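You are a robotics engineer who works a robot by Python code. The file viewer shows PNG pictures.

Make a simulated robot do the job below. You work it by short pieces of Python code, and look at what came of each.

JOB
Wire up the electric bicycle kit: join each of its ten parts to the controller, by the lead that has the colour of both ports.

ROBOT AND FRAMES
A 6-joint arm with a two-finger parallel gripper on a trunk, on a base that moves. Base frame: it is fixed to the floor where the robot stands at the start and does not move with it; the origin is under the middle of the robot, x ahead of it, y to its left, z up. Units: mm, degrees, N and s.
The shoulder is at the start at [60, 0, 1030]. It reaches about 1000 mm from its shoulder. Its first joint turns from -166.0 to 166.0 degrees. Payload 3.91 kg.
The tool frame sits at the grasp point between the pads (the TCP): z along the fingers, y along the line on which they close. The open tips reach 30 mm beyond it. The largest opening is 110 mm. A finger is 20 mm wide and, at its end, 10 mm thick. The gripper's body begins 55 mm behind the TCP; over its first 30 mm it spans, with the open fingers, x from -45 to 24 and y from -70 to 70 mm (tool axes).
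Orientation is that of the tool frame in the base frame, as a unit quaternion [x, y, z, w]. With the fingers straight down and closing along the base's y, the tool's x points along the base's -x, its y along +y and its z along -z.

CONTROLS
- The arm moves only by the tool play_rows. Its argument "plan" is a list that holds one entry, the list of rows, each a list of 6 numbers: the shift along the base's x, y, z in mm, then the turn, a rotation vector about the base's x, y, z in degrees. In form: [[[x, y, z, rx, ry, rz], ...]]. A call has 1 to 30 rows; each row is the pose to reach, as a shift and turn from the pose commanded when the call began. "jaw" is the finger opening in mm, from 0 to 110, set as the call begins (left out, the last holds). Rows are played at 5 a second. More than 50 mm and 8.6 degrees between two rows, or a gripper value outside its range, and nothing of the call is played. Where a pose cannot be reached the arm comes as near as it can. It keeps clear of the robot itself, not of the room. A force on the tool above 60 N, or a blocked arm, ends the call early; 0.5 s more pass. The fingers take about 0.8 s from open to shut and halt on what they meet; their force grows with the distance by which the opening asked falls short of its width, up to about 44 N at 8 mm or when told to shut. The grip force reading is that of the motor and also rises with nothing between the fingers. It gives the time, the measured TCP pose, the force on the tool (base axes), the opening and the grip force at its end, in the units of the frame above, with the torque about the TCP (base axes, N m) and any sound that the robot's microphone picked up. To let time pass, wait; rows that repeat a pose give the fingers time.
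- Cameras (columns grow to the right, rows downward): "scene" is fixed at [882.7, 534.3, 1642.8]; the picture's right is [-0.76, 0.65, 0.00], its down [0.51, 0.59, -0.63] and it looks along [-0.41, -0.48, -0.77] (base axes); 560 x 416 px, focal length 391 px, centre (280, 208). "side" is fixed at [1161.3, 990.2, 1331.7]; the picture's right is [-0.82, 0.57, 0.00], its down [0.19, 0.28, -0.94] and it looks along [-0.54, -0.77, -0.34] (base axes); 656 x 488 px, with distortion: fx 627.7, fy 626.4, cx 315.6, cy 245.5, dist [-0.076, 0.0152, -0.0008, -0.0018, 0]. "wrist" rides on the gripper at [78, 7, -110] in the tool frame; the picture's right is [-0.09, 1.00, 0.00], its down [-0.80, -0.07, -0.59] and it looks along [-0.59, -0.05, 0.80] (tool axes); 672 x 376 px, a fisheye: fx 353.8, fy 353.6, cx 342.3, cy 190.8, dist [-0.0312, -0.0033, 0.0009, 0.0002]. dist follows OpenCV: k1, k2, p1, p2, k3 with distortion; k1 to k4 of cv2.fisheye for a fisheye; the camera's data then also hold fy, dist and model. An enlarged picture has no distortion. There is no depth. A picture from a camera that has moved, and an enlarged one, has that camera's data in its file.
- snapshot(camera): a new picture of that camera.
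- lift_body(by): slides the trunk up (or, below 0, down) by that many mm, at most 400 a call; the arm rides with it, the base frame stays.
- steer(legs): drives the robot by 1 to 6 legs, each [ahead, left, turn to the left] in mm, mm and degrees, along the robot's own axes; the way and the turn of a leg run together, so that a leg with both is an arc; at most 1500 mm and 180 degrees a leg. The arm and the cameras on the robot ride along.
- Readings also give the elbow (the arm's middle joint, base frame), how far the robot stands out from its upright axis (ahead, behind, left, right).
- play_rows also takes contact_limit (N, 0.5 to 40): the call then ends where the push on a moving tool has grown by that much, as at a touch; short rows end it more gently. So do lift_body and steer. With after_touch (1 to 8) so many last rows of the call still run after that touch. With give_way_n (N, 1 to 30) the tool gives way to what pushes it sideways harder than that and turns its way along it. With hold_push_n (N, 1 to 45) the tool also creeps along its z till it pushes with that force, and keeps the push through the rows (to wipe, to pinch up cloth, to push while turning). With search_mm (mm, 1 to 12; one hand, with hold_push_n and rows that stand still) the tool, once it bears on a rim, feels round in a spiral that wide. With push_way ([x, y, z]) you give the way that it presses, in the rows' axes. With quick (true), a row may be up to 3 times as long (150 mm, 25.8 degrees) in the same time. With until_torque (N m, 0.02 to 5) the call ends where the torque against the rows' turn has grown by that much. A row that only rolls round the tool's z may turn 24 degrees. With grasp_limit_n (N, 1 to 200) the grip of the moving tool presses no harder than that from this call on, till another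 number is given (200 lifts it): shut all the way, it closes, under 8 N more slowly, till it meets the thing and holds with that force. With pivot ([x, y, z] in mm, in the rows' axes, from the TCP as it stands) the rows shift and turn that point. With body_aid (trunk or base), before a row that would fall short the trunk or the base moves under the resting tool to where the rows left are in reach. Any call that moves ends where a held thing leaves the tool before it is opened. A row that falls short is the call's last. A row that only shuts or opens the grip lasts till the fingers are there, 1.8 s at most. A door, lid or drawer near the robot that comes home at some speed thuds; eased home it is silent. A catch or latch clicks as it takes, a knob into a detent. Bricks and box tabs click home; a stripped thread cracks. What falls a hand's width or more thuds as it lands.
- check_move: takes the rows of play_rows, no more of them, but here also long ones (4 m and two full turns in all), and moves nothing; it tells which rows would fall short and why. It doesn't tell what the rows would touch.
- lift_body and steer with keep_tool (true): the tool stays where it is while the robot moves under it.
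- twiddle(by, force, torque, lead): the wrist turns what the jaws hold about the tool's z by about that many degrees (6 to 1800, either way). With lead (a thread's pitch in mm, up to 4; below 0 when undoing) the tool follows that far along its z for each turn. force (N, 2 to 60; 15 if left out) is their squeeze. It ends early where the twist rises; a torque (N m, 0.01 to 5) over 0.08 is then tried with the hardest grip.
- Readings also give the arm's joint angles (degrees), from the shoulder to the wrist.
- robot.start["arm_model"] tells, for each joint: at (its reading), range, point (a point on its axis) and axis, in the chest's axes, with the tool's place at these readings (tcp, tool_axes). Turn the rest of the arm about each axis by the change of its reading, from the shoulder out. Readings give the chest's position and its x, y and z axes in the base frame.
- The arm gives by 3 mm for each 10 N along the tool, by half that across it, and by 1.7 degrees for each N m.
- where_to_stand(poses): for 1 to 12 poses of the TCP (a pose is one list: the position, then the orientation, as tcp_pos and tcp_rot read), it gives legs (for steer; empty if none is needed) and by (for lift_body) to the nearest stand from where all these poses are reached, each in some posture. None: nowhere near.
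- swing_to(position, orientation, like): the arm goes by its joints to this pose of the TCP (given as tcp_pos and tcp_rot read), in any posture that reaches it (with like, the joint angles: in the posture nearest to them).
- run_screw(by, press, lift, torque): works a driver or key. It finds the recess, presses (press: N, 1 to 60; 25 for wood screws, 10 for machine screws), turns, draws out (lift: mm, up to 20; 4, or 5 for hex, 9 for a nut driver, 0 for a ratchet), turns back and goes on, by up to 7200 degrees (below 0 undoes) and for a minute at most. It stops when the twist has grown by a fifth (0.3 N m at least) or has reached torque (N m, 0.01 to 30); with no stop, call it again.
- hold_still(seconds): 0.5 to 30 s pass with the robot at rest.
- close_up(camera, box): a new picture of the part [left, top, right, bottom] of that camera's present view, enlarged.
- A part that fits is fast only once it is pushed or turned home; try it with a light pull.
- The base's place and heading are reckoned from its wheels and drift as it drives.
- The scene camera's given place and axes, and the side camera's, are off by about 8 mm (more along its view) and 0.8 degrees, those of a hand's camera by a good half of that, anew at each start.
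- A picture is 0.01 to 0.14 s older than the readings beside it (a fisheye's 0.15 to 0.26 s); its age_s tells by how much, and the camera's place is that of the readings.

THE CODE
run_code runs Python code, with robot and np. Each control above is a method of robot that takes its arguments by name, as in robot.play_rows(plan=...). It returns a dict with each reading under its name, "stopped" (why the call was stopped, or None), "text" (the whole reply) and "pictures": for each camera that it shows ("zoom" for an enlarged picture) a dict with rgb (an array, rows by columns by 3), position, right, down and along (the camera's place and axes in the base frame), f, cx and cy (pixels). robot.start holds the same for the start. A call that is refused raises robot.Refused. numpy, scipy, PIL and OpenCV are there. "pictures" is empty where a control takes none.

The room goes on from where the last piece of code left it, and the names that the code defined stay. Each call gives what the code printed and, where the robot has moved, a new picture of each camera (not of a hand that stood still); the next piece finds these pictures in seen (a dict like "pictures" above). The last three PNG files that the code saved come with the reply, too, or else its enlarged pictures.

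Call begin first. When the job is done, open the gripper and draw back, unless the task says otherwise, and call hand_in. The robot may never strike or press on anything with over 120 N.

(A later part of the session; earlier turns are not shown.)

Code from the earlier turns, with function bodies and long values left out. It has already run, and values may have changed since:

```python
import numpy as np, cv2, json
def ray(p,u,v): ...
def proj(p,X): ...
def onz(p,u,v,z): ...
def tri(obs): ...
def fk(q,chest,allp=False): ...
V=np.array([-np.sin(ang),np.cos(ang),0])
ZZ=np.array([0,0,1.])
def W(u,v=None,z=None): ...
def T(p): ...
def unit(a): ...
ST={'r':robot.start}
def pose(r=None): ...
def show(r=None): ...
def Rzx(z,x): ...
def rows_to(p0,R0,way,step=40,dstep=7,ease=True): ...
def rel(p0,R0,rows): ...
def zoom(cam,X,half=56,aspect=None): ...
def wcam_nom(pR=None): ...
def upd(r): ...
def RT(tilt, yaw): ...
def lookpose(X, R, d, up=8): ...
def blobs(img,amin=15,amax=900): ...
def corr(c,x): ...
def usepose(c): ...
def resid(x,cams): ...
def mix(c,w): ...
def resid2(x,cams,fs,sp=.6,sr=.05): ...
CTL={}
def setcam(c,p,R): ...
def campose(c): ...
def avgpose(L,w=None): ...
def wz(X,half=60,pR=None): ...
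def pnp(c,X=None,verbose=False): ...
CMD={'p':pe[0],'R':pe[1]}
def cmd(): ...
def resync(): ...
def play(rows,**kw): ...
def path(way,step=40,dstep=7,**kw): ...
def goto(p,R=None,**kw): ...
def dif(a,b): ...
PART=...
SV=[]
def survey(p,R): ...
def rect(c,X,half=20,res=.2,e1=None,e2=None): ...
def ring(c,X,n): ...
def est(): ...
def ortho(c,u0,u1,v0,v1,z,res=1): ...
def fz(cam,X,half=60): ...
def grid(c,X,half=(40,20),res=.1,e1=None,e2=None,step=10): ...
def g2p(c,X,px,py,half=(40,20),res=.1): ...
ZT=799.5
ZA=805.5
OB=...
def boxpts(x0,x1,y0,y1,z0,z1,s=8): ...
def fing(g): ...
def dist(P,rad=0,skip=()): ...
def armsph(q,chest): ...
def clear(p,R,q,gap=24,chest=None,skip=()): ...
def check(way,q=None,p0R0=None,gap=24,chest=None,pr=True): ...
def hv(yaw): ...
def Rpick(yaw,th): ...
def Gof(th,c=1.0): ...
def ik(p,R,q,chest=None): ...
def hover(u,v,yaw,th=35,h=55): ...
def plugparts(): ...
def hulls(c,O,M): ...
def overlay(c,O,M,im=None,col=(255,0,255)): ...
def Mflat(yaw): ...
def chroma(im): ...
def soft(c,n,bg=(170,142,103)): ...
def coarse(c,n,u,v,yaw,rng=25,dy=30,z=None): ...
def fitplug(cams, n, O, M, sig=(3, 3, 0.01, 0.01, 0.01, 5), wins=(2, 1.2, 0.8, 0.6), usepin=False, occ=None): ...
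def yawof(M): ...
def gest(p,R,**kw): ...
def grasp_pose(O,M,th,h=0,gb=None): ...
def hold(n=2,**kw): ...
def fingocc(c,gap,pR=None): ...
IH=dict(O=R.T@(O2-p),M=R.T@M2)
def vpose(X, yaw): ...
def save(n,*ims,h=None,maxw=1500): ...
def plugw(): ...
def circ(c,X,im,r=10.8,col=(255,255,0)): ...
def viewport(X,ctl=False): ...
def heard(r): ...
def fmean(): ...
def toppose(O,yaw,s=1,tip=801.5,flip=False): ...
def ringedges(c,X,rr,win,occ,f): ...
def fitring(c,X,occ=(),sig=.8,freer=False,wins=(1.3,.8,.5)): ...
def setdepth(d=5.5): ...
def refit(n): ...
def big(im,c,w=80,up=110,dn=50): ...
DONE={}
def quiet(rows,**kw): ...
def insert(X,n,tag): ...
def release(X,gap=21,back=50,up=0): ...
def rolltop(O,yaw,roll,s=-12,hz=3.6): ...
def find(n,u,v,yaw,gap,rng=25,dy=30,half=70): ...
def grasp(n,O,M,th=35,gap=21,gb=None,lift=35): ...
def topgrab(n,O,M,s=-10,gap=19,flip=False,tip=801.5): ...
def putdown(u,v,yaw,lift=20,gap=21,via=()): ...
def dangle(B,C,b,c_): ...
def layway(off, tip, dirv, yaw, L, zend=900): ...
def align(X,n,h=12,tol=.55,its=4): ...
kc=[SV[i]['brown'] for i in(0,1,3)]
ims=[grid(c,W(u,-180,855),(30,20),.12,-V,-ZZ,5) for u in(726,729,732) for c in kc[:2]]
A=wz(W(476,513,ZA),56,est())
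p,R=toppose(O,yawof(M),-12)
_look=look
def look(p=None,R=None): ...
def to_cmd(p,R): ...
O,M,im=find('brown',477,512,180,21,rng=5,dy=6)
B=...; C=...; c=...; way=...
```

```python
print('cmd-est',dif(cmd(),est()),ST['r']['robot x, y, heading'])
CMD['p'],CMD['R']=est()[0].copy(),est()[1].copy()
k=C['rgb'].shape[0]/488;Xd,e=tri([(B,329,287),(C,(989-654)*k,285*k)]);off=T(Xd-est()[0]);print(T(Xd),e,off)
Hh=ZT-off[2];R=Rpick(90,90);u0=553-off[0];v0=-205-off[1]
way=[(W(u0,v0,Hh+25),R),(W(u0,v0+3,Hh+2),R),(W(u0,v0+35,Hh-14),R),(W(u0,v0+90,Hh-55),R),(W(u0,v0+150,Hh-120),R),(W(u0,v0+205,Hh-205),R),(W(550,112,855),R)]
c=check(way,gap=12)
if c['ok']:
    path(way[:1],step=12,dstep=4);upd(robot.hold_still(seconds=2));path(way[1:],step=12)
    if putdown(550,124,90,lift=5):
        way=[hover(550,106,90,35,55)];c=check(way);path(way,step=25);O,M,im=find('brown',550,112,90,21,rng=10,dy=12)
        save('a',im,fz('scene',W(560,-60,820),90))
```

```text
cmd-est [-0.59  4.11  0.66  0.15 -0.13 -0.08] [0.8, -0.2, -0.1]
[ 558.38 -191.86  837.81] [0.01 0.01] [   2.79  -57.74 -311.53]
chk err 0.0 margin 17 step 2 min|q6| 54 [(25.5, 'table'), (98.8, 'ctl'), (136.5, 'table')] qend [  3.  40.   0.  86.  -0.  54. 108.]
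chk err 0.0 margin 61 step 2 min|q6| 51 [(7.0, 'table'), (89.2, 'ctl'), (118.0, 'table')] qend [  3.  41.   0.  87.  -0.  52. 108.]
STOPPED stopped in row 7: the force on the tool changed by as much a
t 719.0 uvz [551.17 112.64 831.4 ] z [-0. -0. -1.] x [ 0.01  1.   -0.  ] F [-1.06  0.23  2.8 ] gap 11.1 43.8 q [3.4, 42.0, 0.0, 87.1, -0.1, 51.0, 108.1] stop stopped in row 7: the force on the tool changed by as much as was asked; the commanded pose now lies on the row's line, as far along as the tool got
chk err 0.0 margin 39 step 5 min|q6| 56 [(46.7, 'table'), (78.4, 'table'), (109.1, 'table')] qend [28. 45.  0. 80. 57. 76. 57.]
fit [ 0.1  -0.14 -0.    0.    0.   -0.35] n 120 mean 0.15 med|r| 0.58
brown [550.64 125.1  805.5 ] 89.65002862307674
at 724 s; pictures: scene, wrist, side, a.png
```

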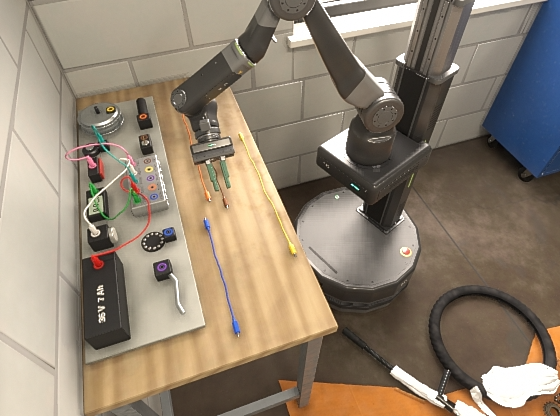

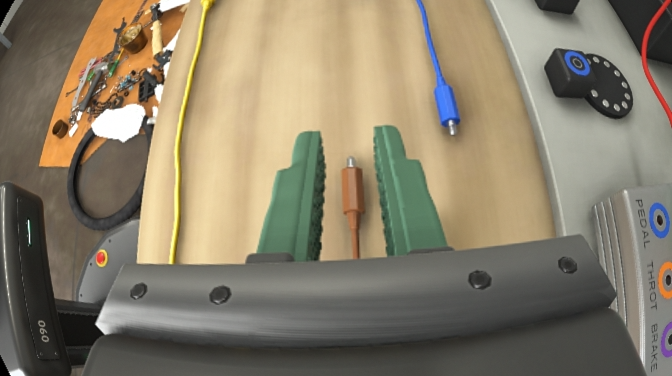

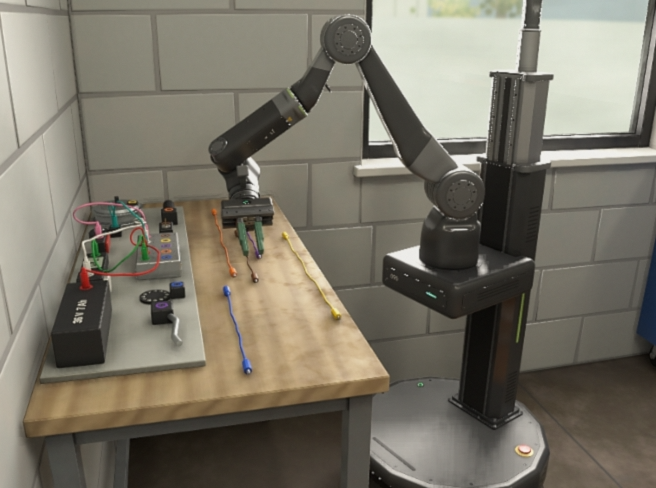

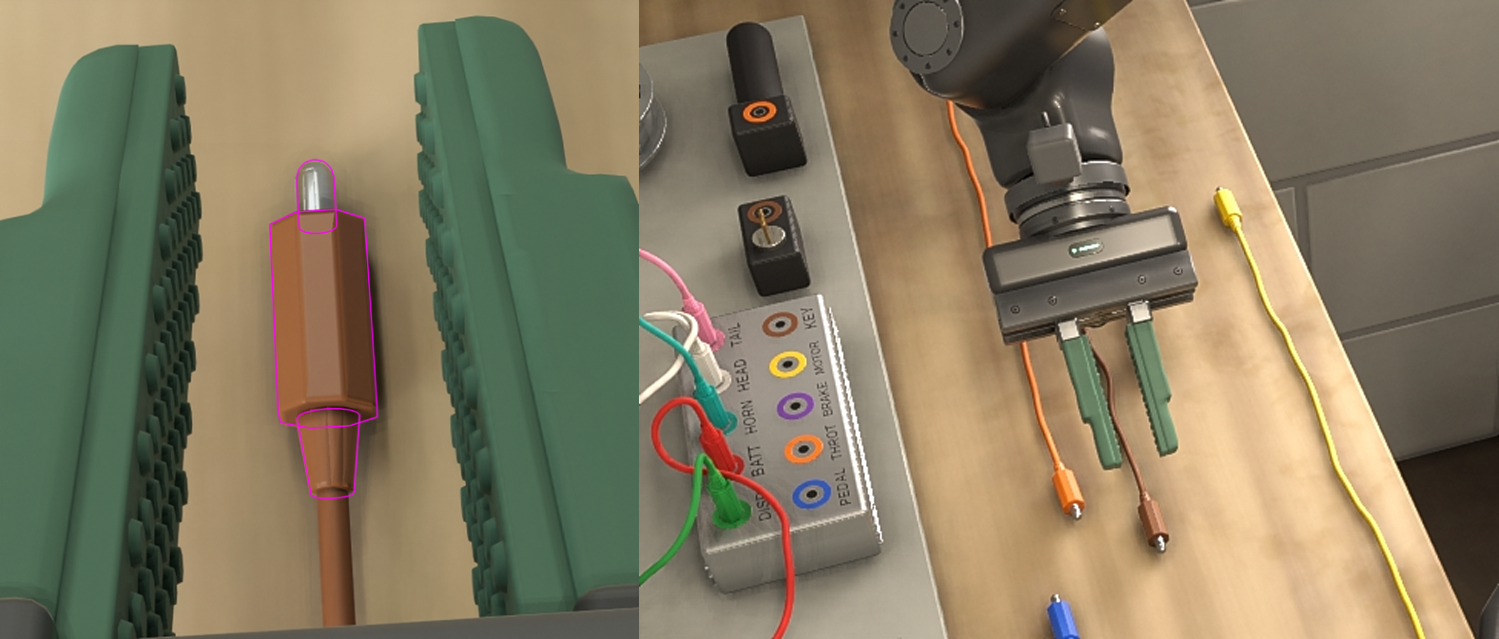

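```python
if grasp('brown',O,M):
    X=CTL['brown']
    way=[vpose(W(553,20,880),-90),vpose(W(630,5,885),-75),vpose(W(692,-42,882),-60),vpose(X+ZZ*26,-50),vpose(X+ZZ*14,-50)]
    c=check(way,gap=12)
    if c['ok']:
        path(way[:-1],step=16,dstep=6);show();path(way[-1:],step=7,contact_limit=4);show();align(X,'brown')
```

```text
chk err 0.1 margin 39 step 2 min|q6| 72 [(1.6, 'table'), (24.0, 'table'), (54.7, 'table')] qend [29. 51.  0. 81. 59. 72. 51.]
fit [-0.41 -0.5  -0.    0.   -0.   -0.12] n 120 mean 0.38 med|r| 0.50
STOPPED stopped in row 8: the force on the tool changed by as much a
corner z 799.4 F [0.49 0.4  0.1 ]
fit [ 1.96  0.45 -0.82  0.    0.    0.09] n 119 mean 0.03 med|r| 0.40
in hand before [ 3.81 -0.39 41.39] [ 0.57 -0.    0.82] depth 4.79
gap 11.0 44.0
t 731.7 uvz [550.99  90.15 860.9 ] z [ 0.01  0.82 -0.57] x [0.   0.57 0.82] F [-0.24  0.34 -0.1 ] gap 11.0 44.5 q [28.6, 46.7, 0.0, 80.6, 57.6, 74.5, 55.0] stop None
fit [-1.46  0.15 -0.   -0.   -0.    0.78] n 35 mean 0.45 med|r| 0.57
IH [ 3.55 -0.05 39.79] [ 0.57 -0.01  0.82] depth 5.50
chk err 0.0 margin 40 step 5 min|q6| 42 [(17.9, 'ctl'), (25.3, 'backcol'), (78.6, 'backcol')] qend [ 16.  48.   0.  76. -44.  42.  85.]
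t 738.1 uvz [718.14 -63.71 912.  ] z [ 0.38 -0.43 -0.82] x [-0.52  0.63 -0.58] F [-0.12  1.13 -0.8 ] gap 11.0 44.3 q [16.2, 47.0, 0.0, 75.6, -42.7, 43.3, 83.6] stop None
t 739.0 uvz [719.44 -63.75 900.1 ] z [ 0.38 -0.43 -0.82] x [-0.52  0.63 -0.58] F [-0.59 -0.98  0.3 ] gap 11.0 43.8 q [16.2, 48.0, 0.0, 76.2, -43.9, 42.2, 85.2] stop None
ring shift [ 0.29  0.08 -0.07] bias [ 0.11 -0.    0.  ] n 163 med 0.54
err [ 0.95  0.27 14.25] axis [ 0. -0. -1.]
ring shift [ 0.15 -1.96  0.21] bias [ 0.2 -0.   0. ] n 155 med 0.60
err [-0.32 -0.27 12.14] axis [ 0. -0. -1.]
at 741 s; pictures: scene, wrist, side, a.png
```

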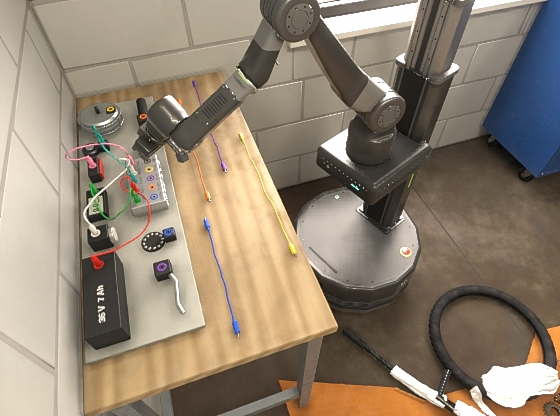

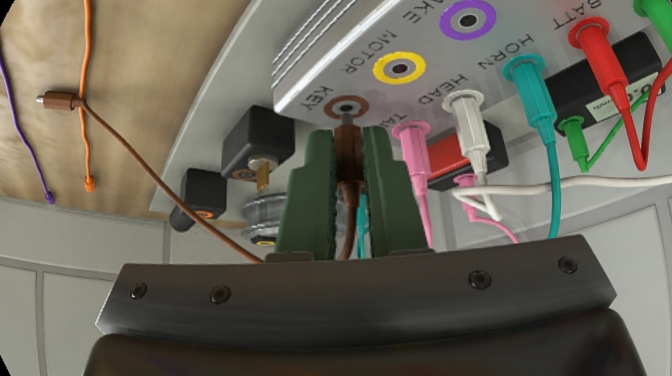

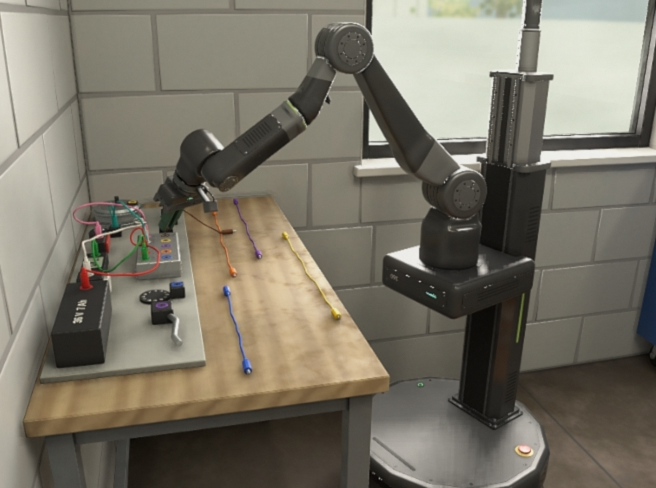

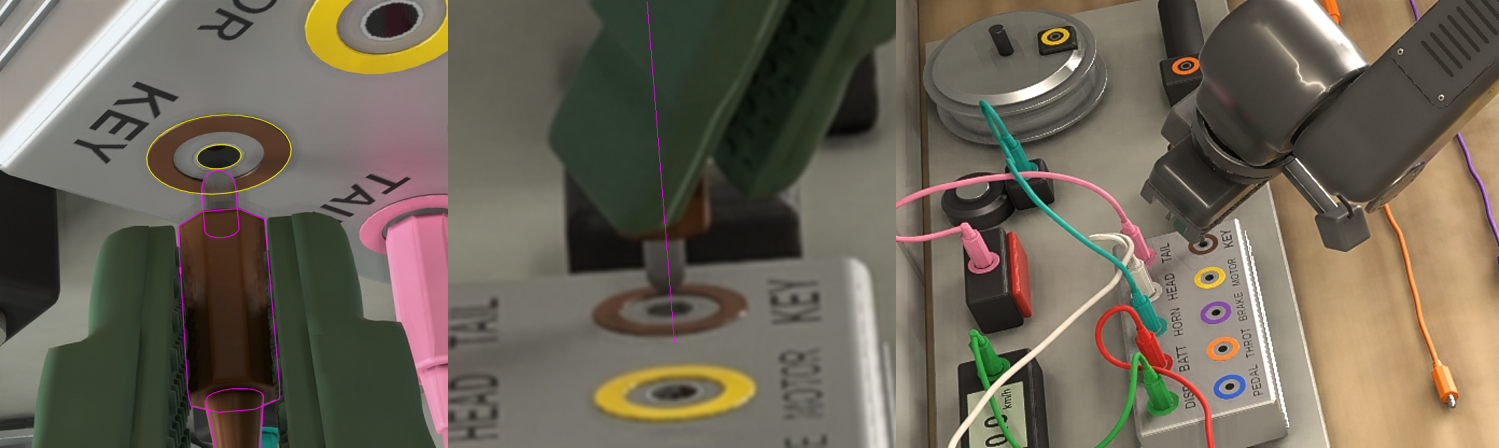

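```python
if insert(X,'brown','brown_c'):
    release(X,gap=20,back=60)
    p0,R0=cmd();way=[(p0-R0[:,2]*20+ZZ*50,R0),(W(600,-150,985),RT(0,0))];c=check(way);path(way,jaw=21);upd(robot.hold_still(seconds=.5));s=look()
    save('b',grid(s,W(580,-180,ZA),(80,60),.2,step=20),fz('side',W(680,-150,850),70))
```

```text
10.1 [ 0.26 -0.11  0.3 ] [] | 8.1 [-0.71 -0.38  0.9 ] [] | 6.1 [-0.42  2.2   2.8 ] [] | 4.1 [-3.16  1.24  5.6 ] [] | 2.1 [-2.54  0.19  7.1 ] [] | 0.1 [-2.97  1.85 10.3 ] [] | -1.9 [-3.38  0.41 11.7 ] [] | -3.9 [-3.19  1.87  8.6 ] ['heard: snap'] | 
pull [0.91 2.07 4.1 ] [] pull [1.24 1.23 2.4 ] [] pull [1.67 3.44 0.  ] [] pull [ 2.12  3.39 -0.9 ] [] pull [-0.07  0.72 -5.6 ] [] seat [-0.45  0.2   2.33]
[]
t 758.6 uvz [694.18 -37.61 936.9 ] z [ 0.37 -0.43 -0.82] x [-0.52  0.63 -0.57] F [-0.37 -0.14 -0.1 ] gap 20.0 0.1 q [13.3, 42.8, 0.0, 78.8, -41.9, 46.0, 84.8] stop None
chk err 0.0 margin 38 step 6 min|q6| 46 [(40.3, 'backcol'), (79.3, 'backcol'), (132.7, 'backcol')] qend [ 32.  38.   0.  65.  -0.  77. -11.]
at 762 s; pictures: scene, wrist, side, a.png, b.png
```

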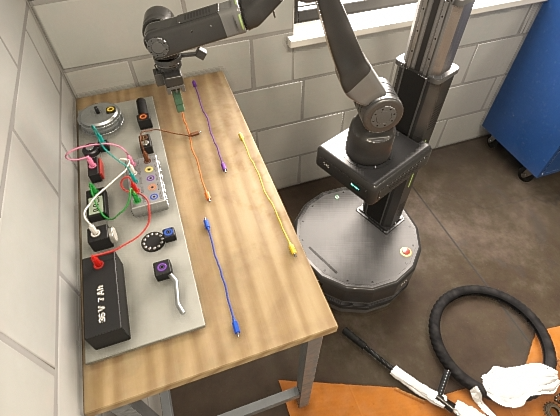

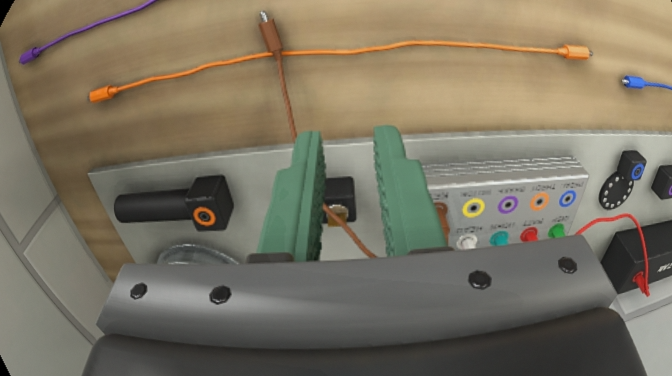

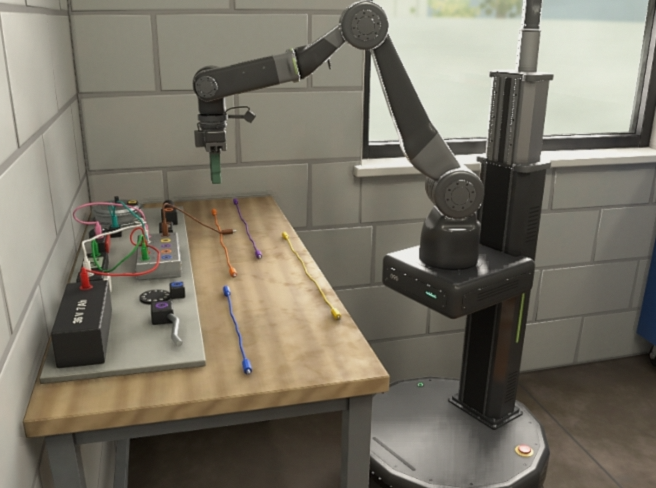

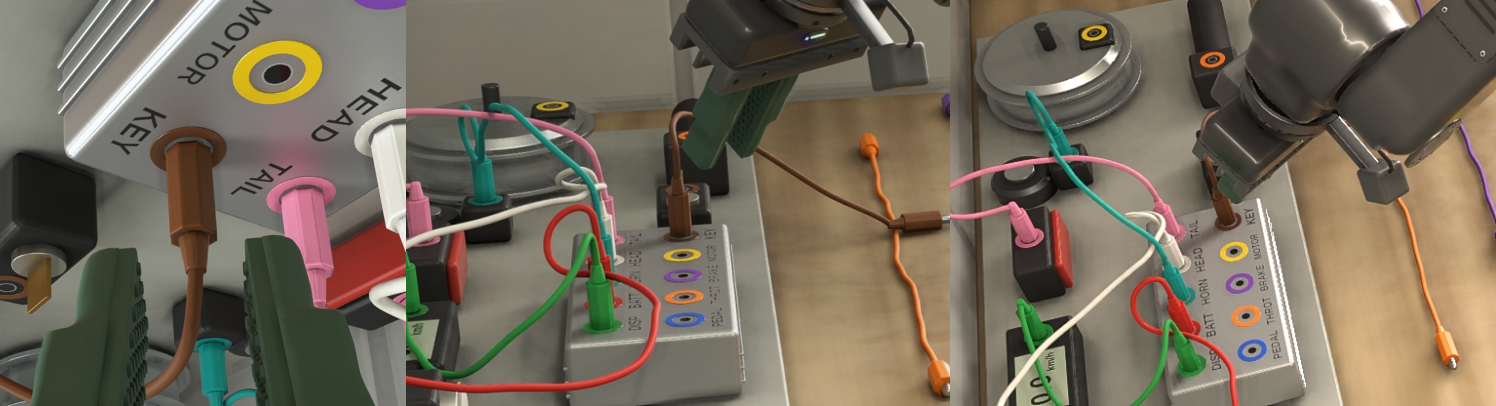

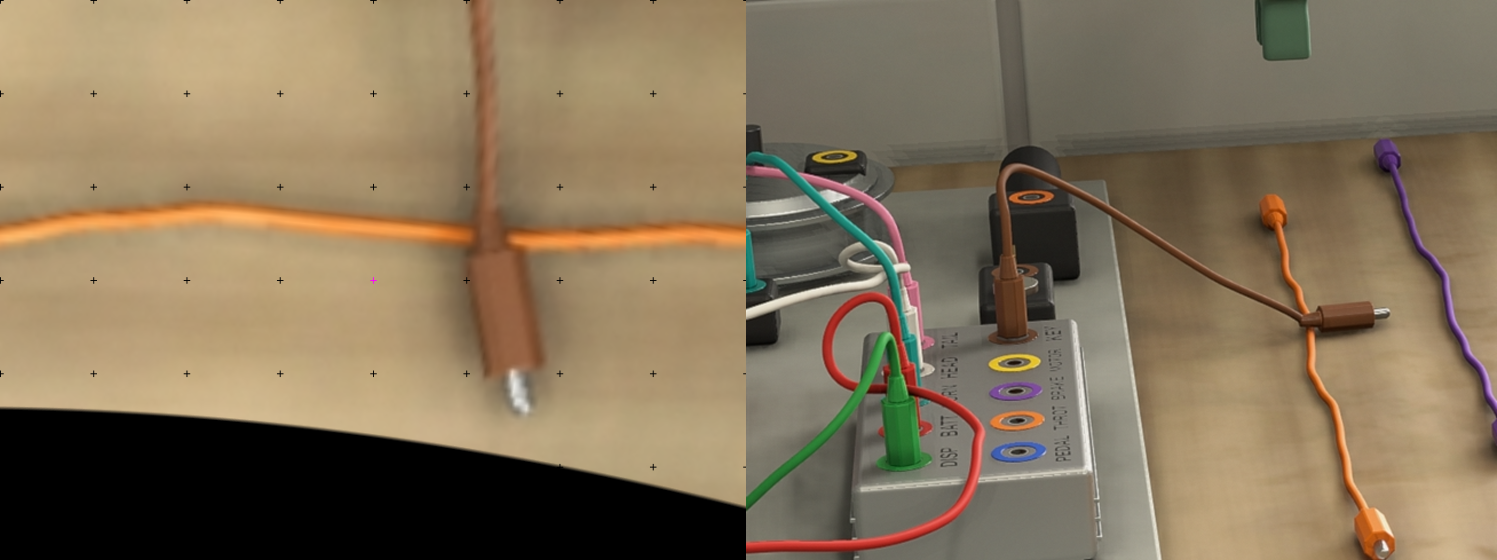

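```python
def insert(X,n,tag):
    h=ST['h'];snap=False
    while h>-9:
        d=2 if h>-2 else 1.2
        p0,R0=cmd();r=quiet([(p0-ZZ*d/2,R0),(p0-ZZ*d,R0)],contact_limit=10);h-=d;F=T(r['force']);hd=heard(r)
        print('%.1f'%h,F,hd,end=' | ')
        if any('snap' in x or 'click' in x for x in hd): snap=True;break
        if r['stopped'] or F[2]>19 or np.hypot(*F[:2])>7 or (h>3.5 and F[2]>8): break
    print()
    if not snap: print('NO SNAP');viewport(X);return False
    F=fmean();p0,R0=cmd();quiet([(p0+ZZ*max(0,F[2])*.36,R0)])
    for k in range(7):
        p0,R0=cmd();r=quiet([(p0+ZZ*.7,R0)]);F=fmean();print('pull %.1f'%F[2],heard(r),end=' ')
        if F[2]<-1.8: break
    ok=F[2]<-1.8;look();print('seat',T(plugw()[0]-X))
    p0,R0=cmd();r=quiet([(p0-ZZ*((8-F[2])*.36),R0)]);F=fmean();look();print('re-press',F,heard(r),T(plugw()[0]-X))
    p0,R0=cmd();quiet([(p0+ZZ*((F[2]-1.5)*.36),R0)]);DONE[tag]=X
    t=T(X);OB['plug_'+tag]=(t[0]-6.5,t[0]+6.5,t[1]-6.5,t[1]+6.5,0,t[2]+36)
    return ok
O,M,im=find('brown',572,-208,-171,21,rng=6,dy=12,half=60)
way=[(W(585,-205,930),Rpick(yawof(M),90)),grasp_pose(O,M,50,45)];c=check(way+[grasp_pose(O,M,50,0)])
for yaw in(45,60,75):
    R=RT(50,yaw);G,a=Gof(50);p=PART['brown']+18*ZZ-R@G;q,e=ik(p,R,np.array([45,55,0,50,40,60,-70.]));print(yaw,q.round(),e,clear(p,R,q,20),dist(p+fing(20)@R.T,0,('keybox',)))
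if c['ok']:
    path(way,step=25);O,M,im2=find('brown',572,-208,-171,21,rng=6,dy=12);save('b',im2);grasp('brown',O,M,th=50,gap=20,gb=16)
```

```text
fit [ 0.22 -0.74 -0.    0.    0.   -1.47] n 144 mean 0.84 med|r| 1.37
brown [ 560.49 -210.2   805.5 ] -169.46949437537648
chk err 0.0 margin 8 step 4 min|q6| 70 [(1.0, 'table'), (36.3, 'board'), (0.3, 'pinkarch')] qend [ 33.  67.   0.  48. -14. 103. -21.]
45 [ 50.  58.   0.  52.  54.  66. -96.] 0.00037306050511907583 ((3.2, 'keybox'), (39.1, 'thr'), (71.9, 'thr')) (7.2, 'key')
60 [  51.   63.    0.   40.   51.   81. -100.] 0.017270574388483565 ((3.2, 'keybox'), (39.1, 'thr'), (62.6, 'thr')) (11.2, 'key')
75 [  50.   70.    0.   26.   48.   97. -104.] 0.004354964178991971 ((3.2, 'keybox'), (19.5, 'thr2'), (58.5, 'thr')) (13.8, 'key')
at 762 s; pictures: scene, wrist, side, 1169_zoom.png
```

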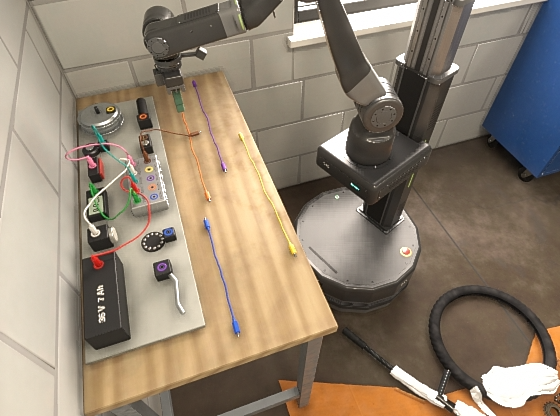

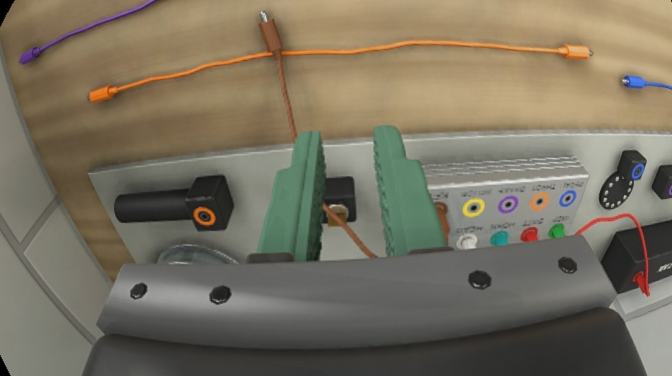

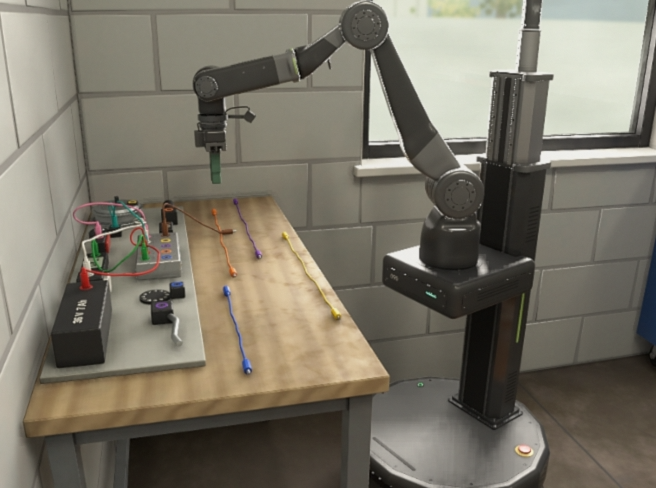

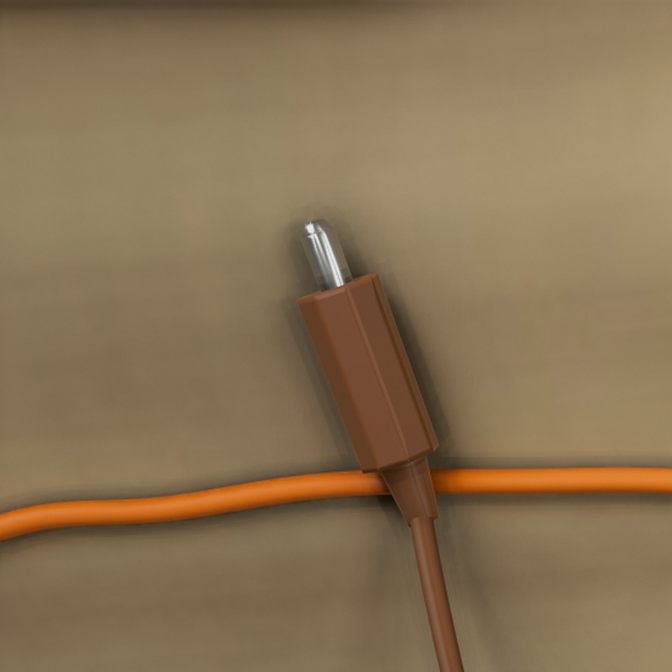

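```python
OB['pinkarch']=(800,935,-135,-72,0,945);OB['pinkarch0']=(770,800,-105,-72,0,930)
B=fz('side',O-M[:,0]*12,55);A=wz(O-M[:,0]*12,60,est())
O1,M1=fitplug([A,B],'brown',O,M,sig=(3,3,2,8,5,5),wins=(2,1.2,.8));print(T(O1),T(M1[:,0]),T(M1[:,2]))
save('a',overlay(A,O1,M1),big(overlay(B,O1,M1),proj(B,O1-M1[:,0]*12),80,80,80))
way=[(W(585,-205,930),Rpick(yawof(M),90)),grasp_pose(O,M,50,45)];c=check(way+[grasp_pose(O,M,50,0)])
```

```text
fit [-0.02 -0.13  0.29  7.69  2.76  0.35] n 263 mean 0.56 med|r| 0.80
[ 560.48 -210.07  805.79] [-0.98 -0.19 -0.05] [-0.07  0.12  0.99]
chk err 0.0 margin 8 step 4 min|q6| 70 [(1.0, 'table'), (36.3, 'board'), (11.3, 'pinkarch0')] qend [ 33.  67.   0.  48. -14. 103. -21.]
at 762 s; pictures: a.png
```

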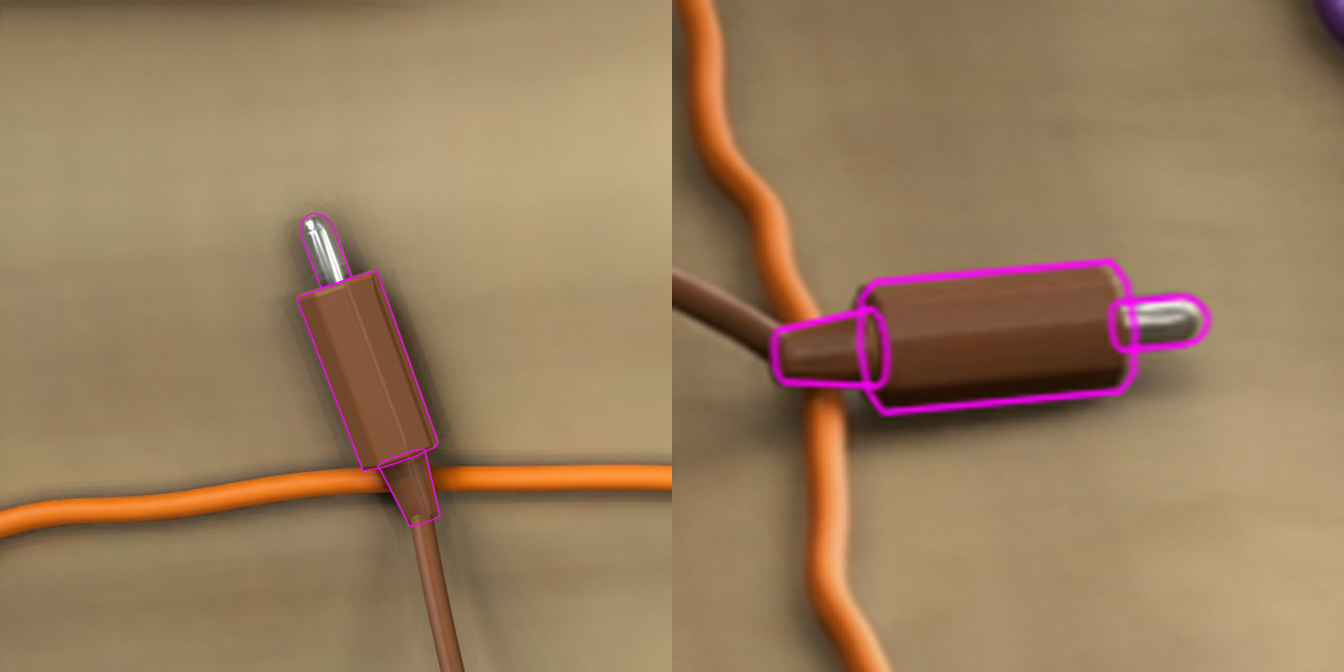

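```python
def refit2(n,sg=(2,1,1.5,.01,3,.5)):
    look();p,R=est();Oh,Mh=plugw()
    A=wz(Oh-Mh[:,0]*12,70,est());B=fz('side',Oh-Mh[:,0]*12,55)
    O,M=fitplug([A,B],n,Oh,Mh,sig=sg,wins=(1.5,1,.7),occ=[fingocc(A,12.5),fingocc(B,12.5)],usepin=False)
    IH.update(O=R.T@(O-p),M=R.T@M);a=IH['M'][:,0];print('IH',IH['O'],a,'theta %.1f'%np.degrees(np.arctan2(a[0],a[2])),'depth %.2f'%(IH['M'][:,2]@(IH['O']-[-10,0,30])))
    return overlay(A,O,M),big(overlay(B,O,M),proj(B,O-M[:,0]*12),80,80,80)
path(way,step=25);look()
if grasp('brown',O1,M1,th=50,gap=20,gb=16.5,lift=25):
    setdepth(6.3);save('b',*refit2('brown'))
```

```text
chk err 0.1 margin 7 step 3 min|q6| 102 [(2.1, 'table'), (38.3, 'board'), (14.6, 'pinkarch0')] qend [ 33.  66.   0.  49. -15. 102. -21.]
fit [ 0.64 -0.28 -0.   -0.   -0.    0.19] n 120 mean 0.66 med|r| 1.32
STOPPED stopped in row 8: the force on the tool changed by as much a
corner z 799.8 F [-0.6  -0.66  0.  ]
fit [ 0.52 -0.57 -2.14 -0.   -0.    0.01] n 121 mean -0.13 med|r| 0.67
in hand before [ 6.51 -0.19 39.23] [ 0.74 -0.    0.68] depth 4.34
gap 11.0 43.8
t 772.4 uvz [ 588.58 -202.56  855.2 ] z [-0.63 -0.12 -0.77] x [-0.75 -0.15  0.64] F [-0.09 -0.04  0.6 ] gap 11.0 44.1 q [32.8, 64.3, 0.0, 48.0, -14.7, 104.9, -21.7] stop None
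fit [-1.06  0.    0.    0.    0.   -0.12] n 39 mean -0.42 med|r| 0.44
IH [ 6.47  0.1  37.7 ] [0.74 0.   0.68] depth 5.50
fit [-0.37  0.08  1.07 -0.   -2.4   0.22] n 92 mean 0.32 med|r| 0.70
IH [ 7.47  0.02 36.07] [ 0.76 -0.    0.65] theta 49.7 depth 6.66
at 772 s; pictures: scene, wrist, side, a.png, b.png
```

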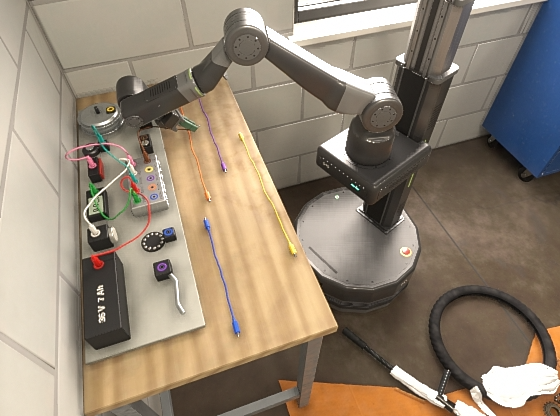

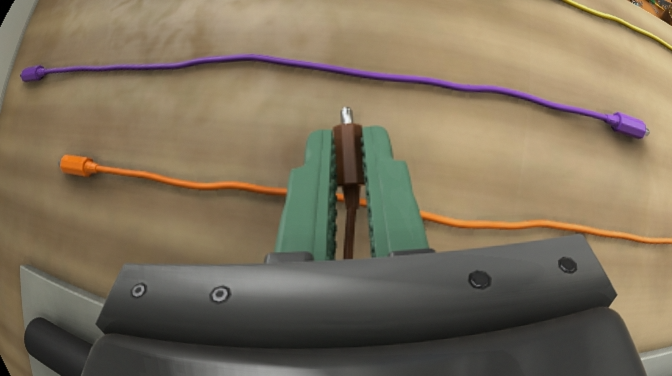

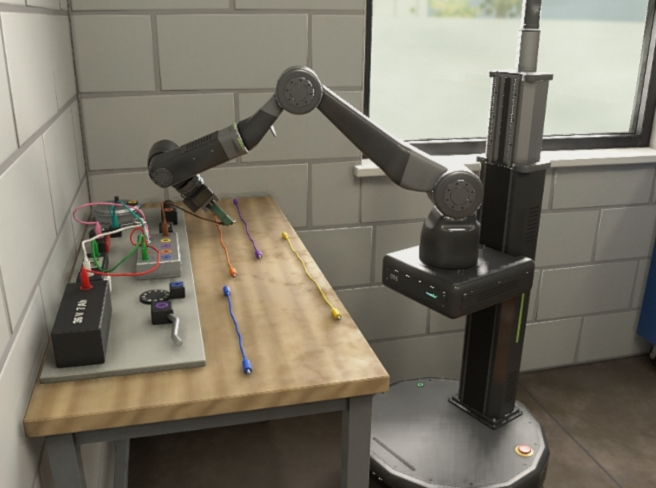

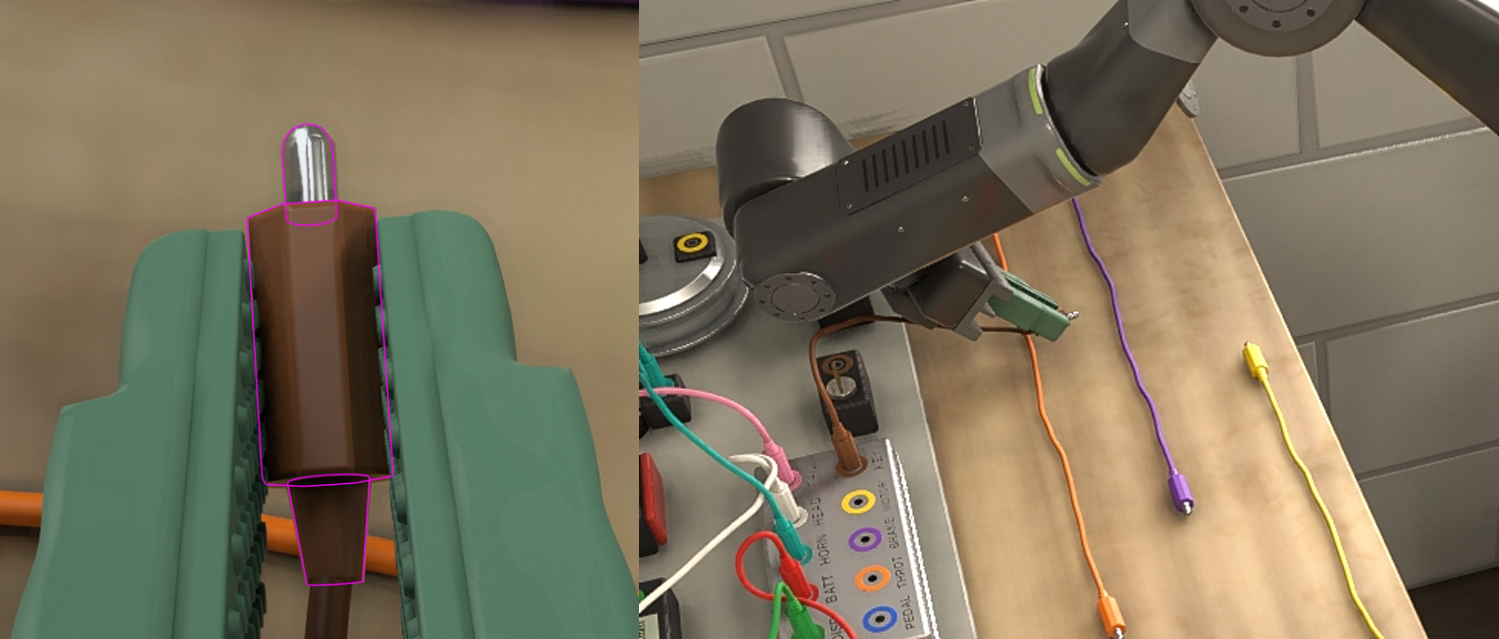

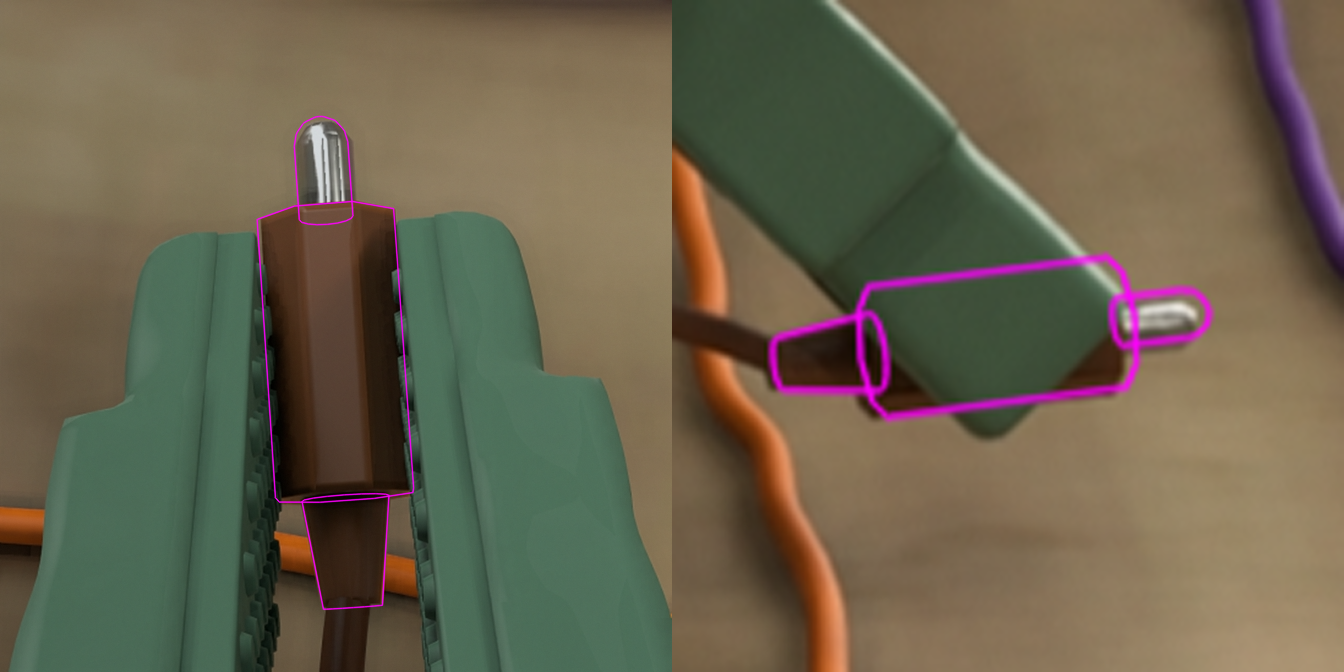

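```python
def settheta(th,depth):
    G=IH['O'];t=np.radians(th);a=np.array([np.sin(t),0,np.cos(t)]);y=np.array([0,1.,0])*np.sign(IH['M'][1,1]);IH['M']=np.stack([a,y,np.cross(a,y)],1);setdepth(depth)
settheta(47.7,6.0);refit('brown');print('tip clearance',IH['M'][:,0]@(IH['O']-[10,0,30]))
X=PART['brown']
way=[vpose(W(600,-195,885),20),vpose(W(680,-215,900),50),vpose(X+ZZ*45,58),vpose(X+ZZ*14,58)]
c=check(way,gap=12)
if c['ok']:
    path(way[:-1],step=16,dstep=6);show();path(way[-1:],step=7,contact_limit=4);show();align(X,'brown')
```

```text
fit [ 0.21 -0.12  0.    0.    0.   -0.1 ] n 40 mean -0.16 med|r| 0.52
IH [ 6.77  0.14 37.15] [0.74 0.   0.67] depth 6.00
tip clearance 2.4266662589811188
chk err 0.0 margin 10 step 7 min|q6| 42 [(14.5, 'key'), (54.9, 'thr'), (46.5, 'pinkarch0')] qend [ 50.  61.   0.  41.  49.  79. -97.]
t 778.0 uvz [ 716.23 -215.58  919.2 ] z [ 0.4   0.63 -0.67] x [-0.35 -0.57 -0.74] F [-0.47 -0.72 -0.3 ] gap 11.0 43.8 q [49.8, 59.0, 0.0, 40.6, 48.4, 80.9, -95.0] stop None
t 779.7 uvz [ 716.2  -216.88  887.8 ] z [ 0.4   0.63 -0.67] x [-0.35 -0.57 -0.74] F [ 0.12 -0.6   0.4 ] gap 11.0 44.0 q [49.9, 61.0, 0.0, 41.6, 48.9, 78.9, -97.4] stop None
ring shift [-1.02  0.25  0.48] bias [-0.12 -0.    0.  ] n 168 med 0.58
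err [ 0.53 -0.84 12.99] axis [ 0.  0. -1.]
ring shift [-0.68  0.08  0.69] bias [-0.08 -0.    0.  ] n 160 med 0.51
err [ 0.1   0.3  11.82] axis [ 0.  0. -1.]
at 781 s; pictures: scene, wrist, side, a.png
```

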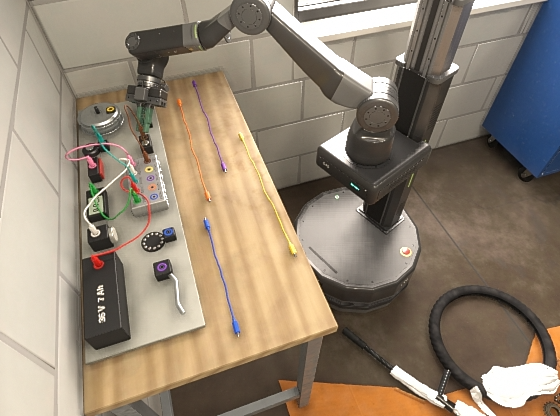

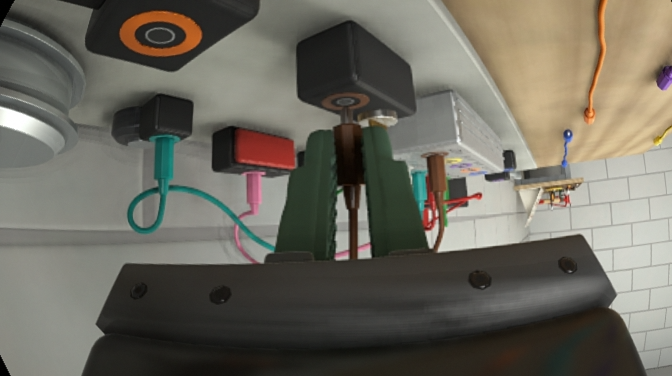

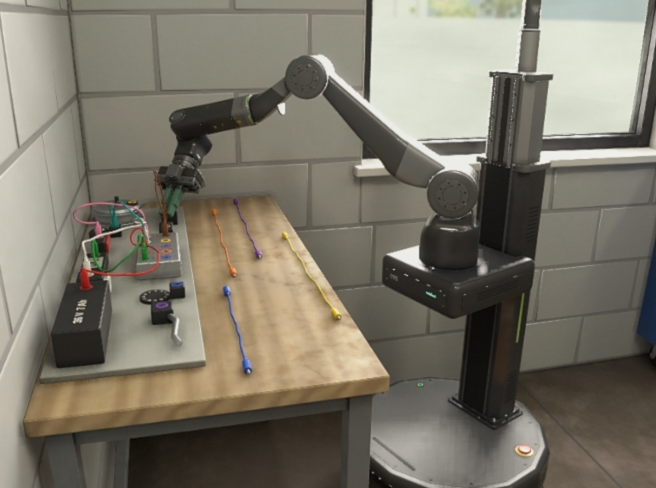

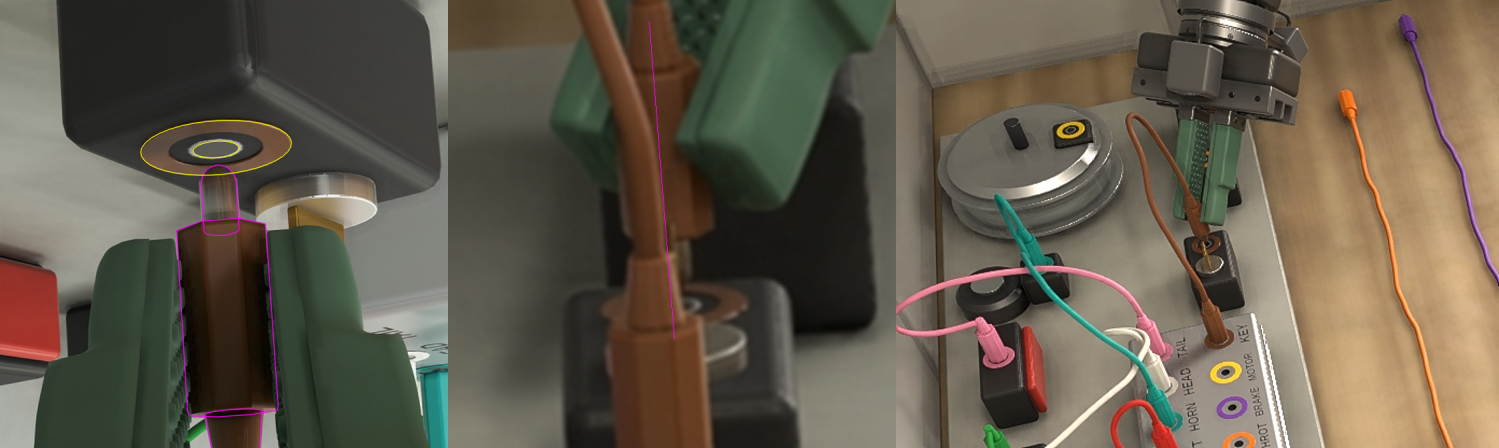

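```python
if insert(X,'brown','brown_p'):
    release(X,gap=19,back=70)
    OB['brownarch']=(720,750,-205,-72,0,975)
    p0,R0=cmd();way=[(p0-R0[:,2]*20+ZZ*40,R0),(W(540,-230,1000),RT(10,70)),hover(428,-137,-90,35,60)];c=check(way)
    if c['ok']:
        path(way,step=30,jaw=21);O,M,im=find('yellow',428,-143,-90,21,rng=12,dy=9);save('b',im,fz('scene',W(750,-170,880),80))
```

```text
9.8 [-0.36 -0.46 -0.1 ] [] | 7.8 [-0.19  1.32  0.7 ] [] | 5.8 [-0.71  1.01  1.9 ] [] | 3.8 [-1.44  0.94  4.7 ] [] | 1.8 [-0.87  0.31  5.3 ] [] | -0.2 [-0.58  1.49  8.4 ] [] | -2.2 [-1.78  2.1  11.3 ] [] | -3.4 [-1.03  2.39 10.9 ] [] | -4.6 [-1.41  2.24  9.2 ] ['heard: snap'] | 
pull 3.0 [] pull 0.1 [] pull -1.8 [] pull -3.4 [] seat [-0.12  0.13  0.58]
re-press [-0.91  3.19  5.1 ] [] [-0.49  0.11  0.36]
[]
t 798.4 uvz [ 689.3  -259.81  920.6 ] z [ 0.4   0.63 -0.67] x [-0.35 -0.57 -0.74] F [-0.51 -0.63 -0.8 ] gap 19.2 0.0 q [54.2, 59.1, 0.0, 39.8, 48.0, 84.4, -97.7] stop None
chk err 0.0 margin 26 step 5 min|q6| 54 [(40.1, 'brownarch'), (83.4, 'table'), (114.1, 'table')] qend [ 13.  36.   0. 120. -67.  62. -27.]
fit [-0.54 -0.56  0.   -0.    0.    0.82] n 118 mean -0.81 med|r| 0.84
yellow [ 433.94 -155.46  805.5 ] -89.1816271760327
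at 803 s; pictures: scene, wrist, side, a.png, b.png
```

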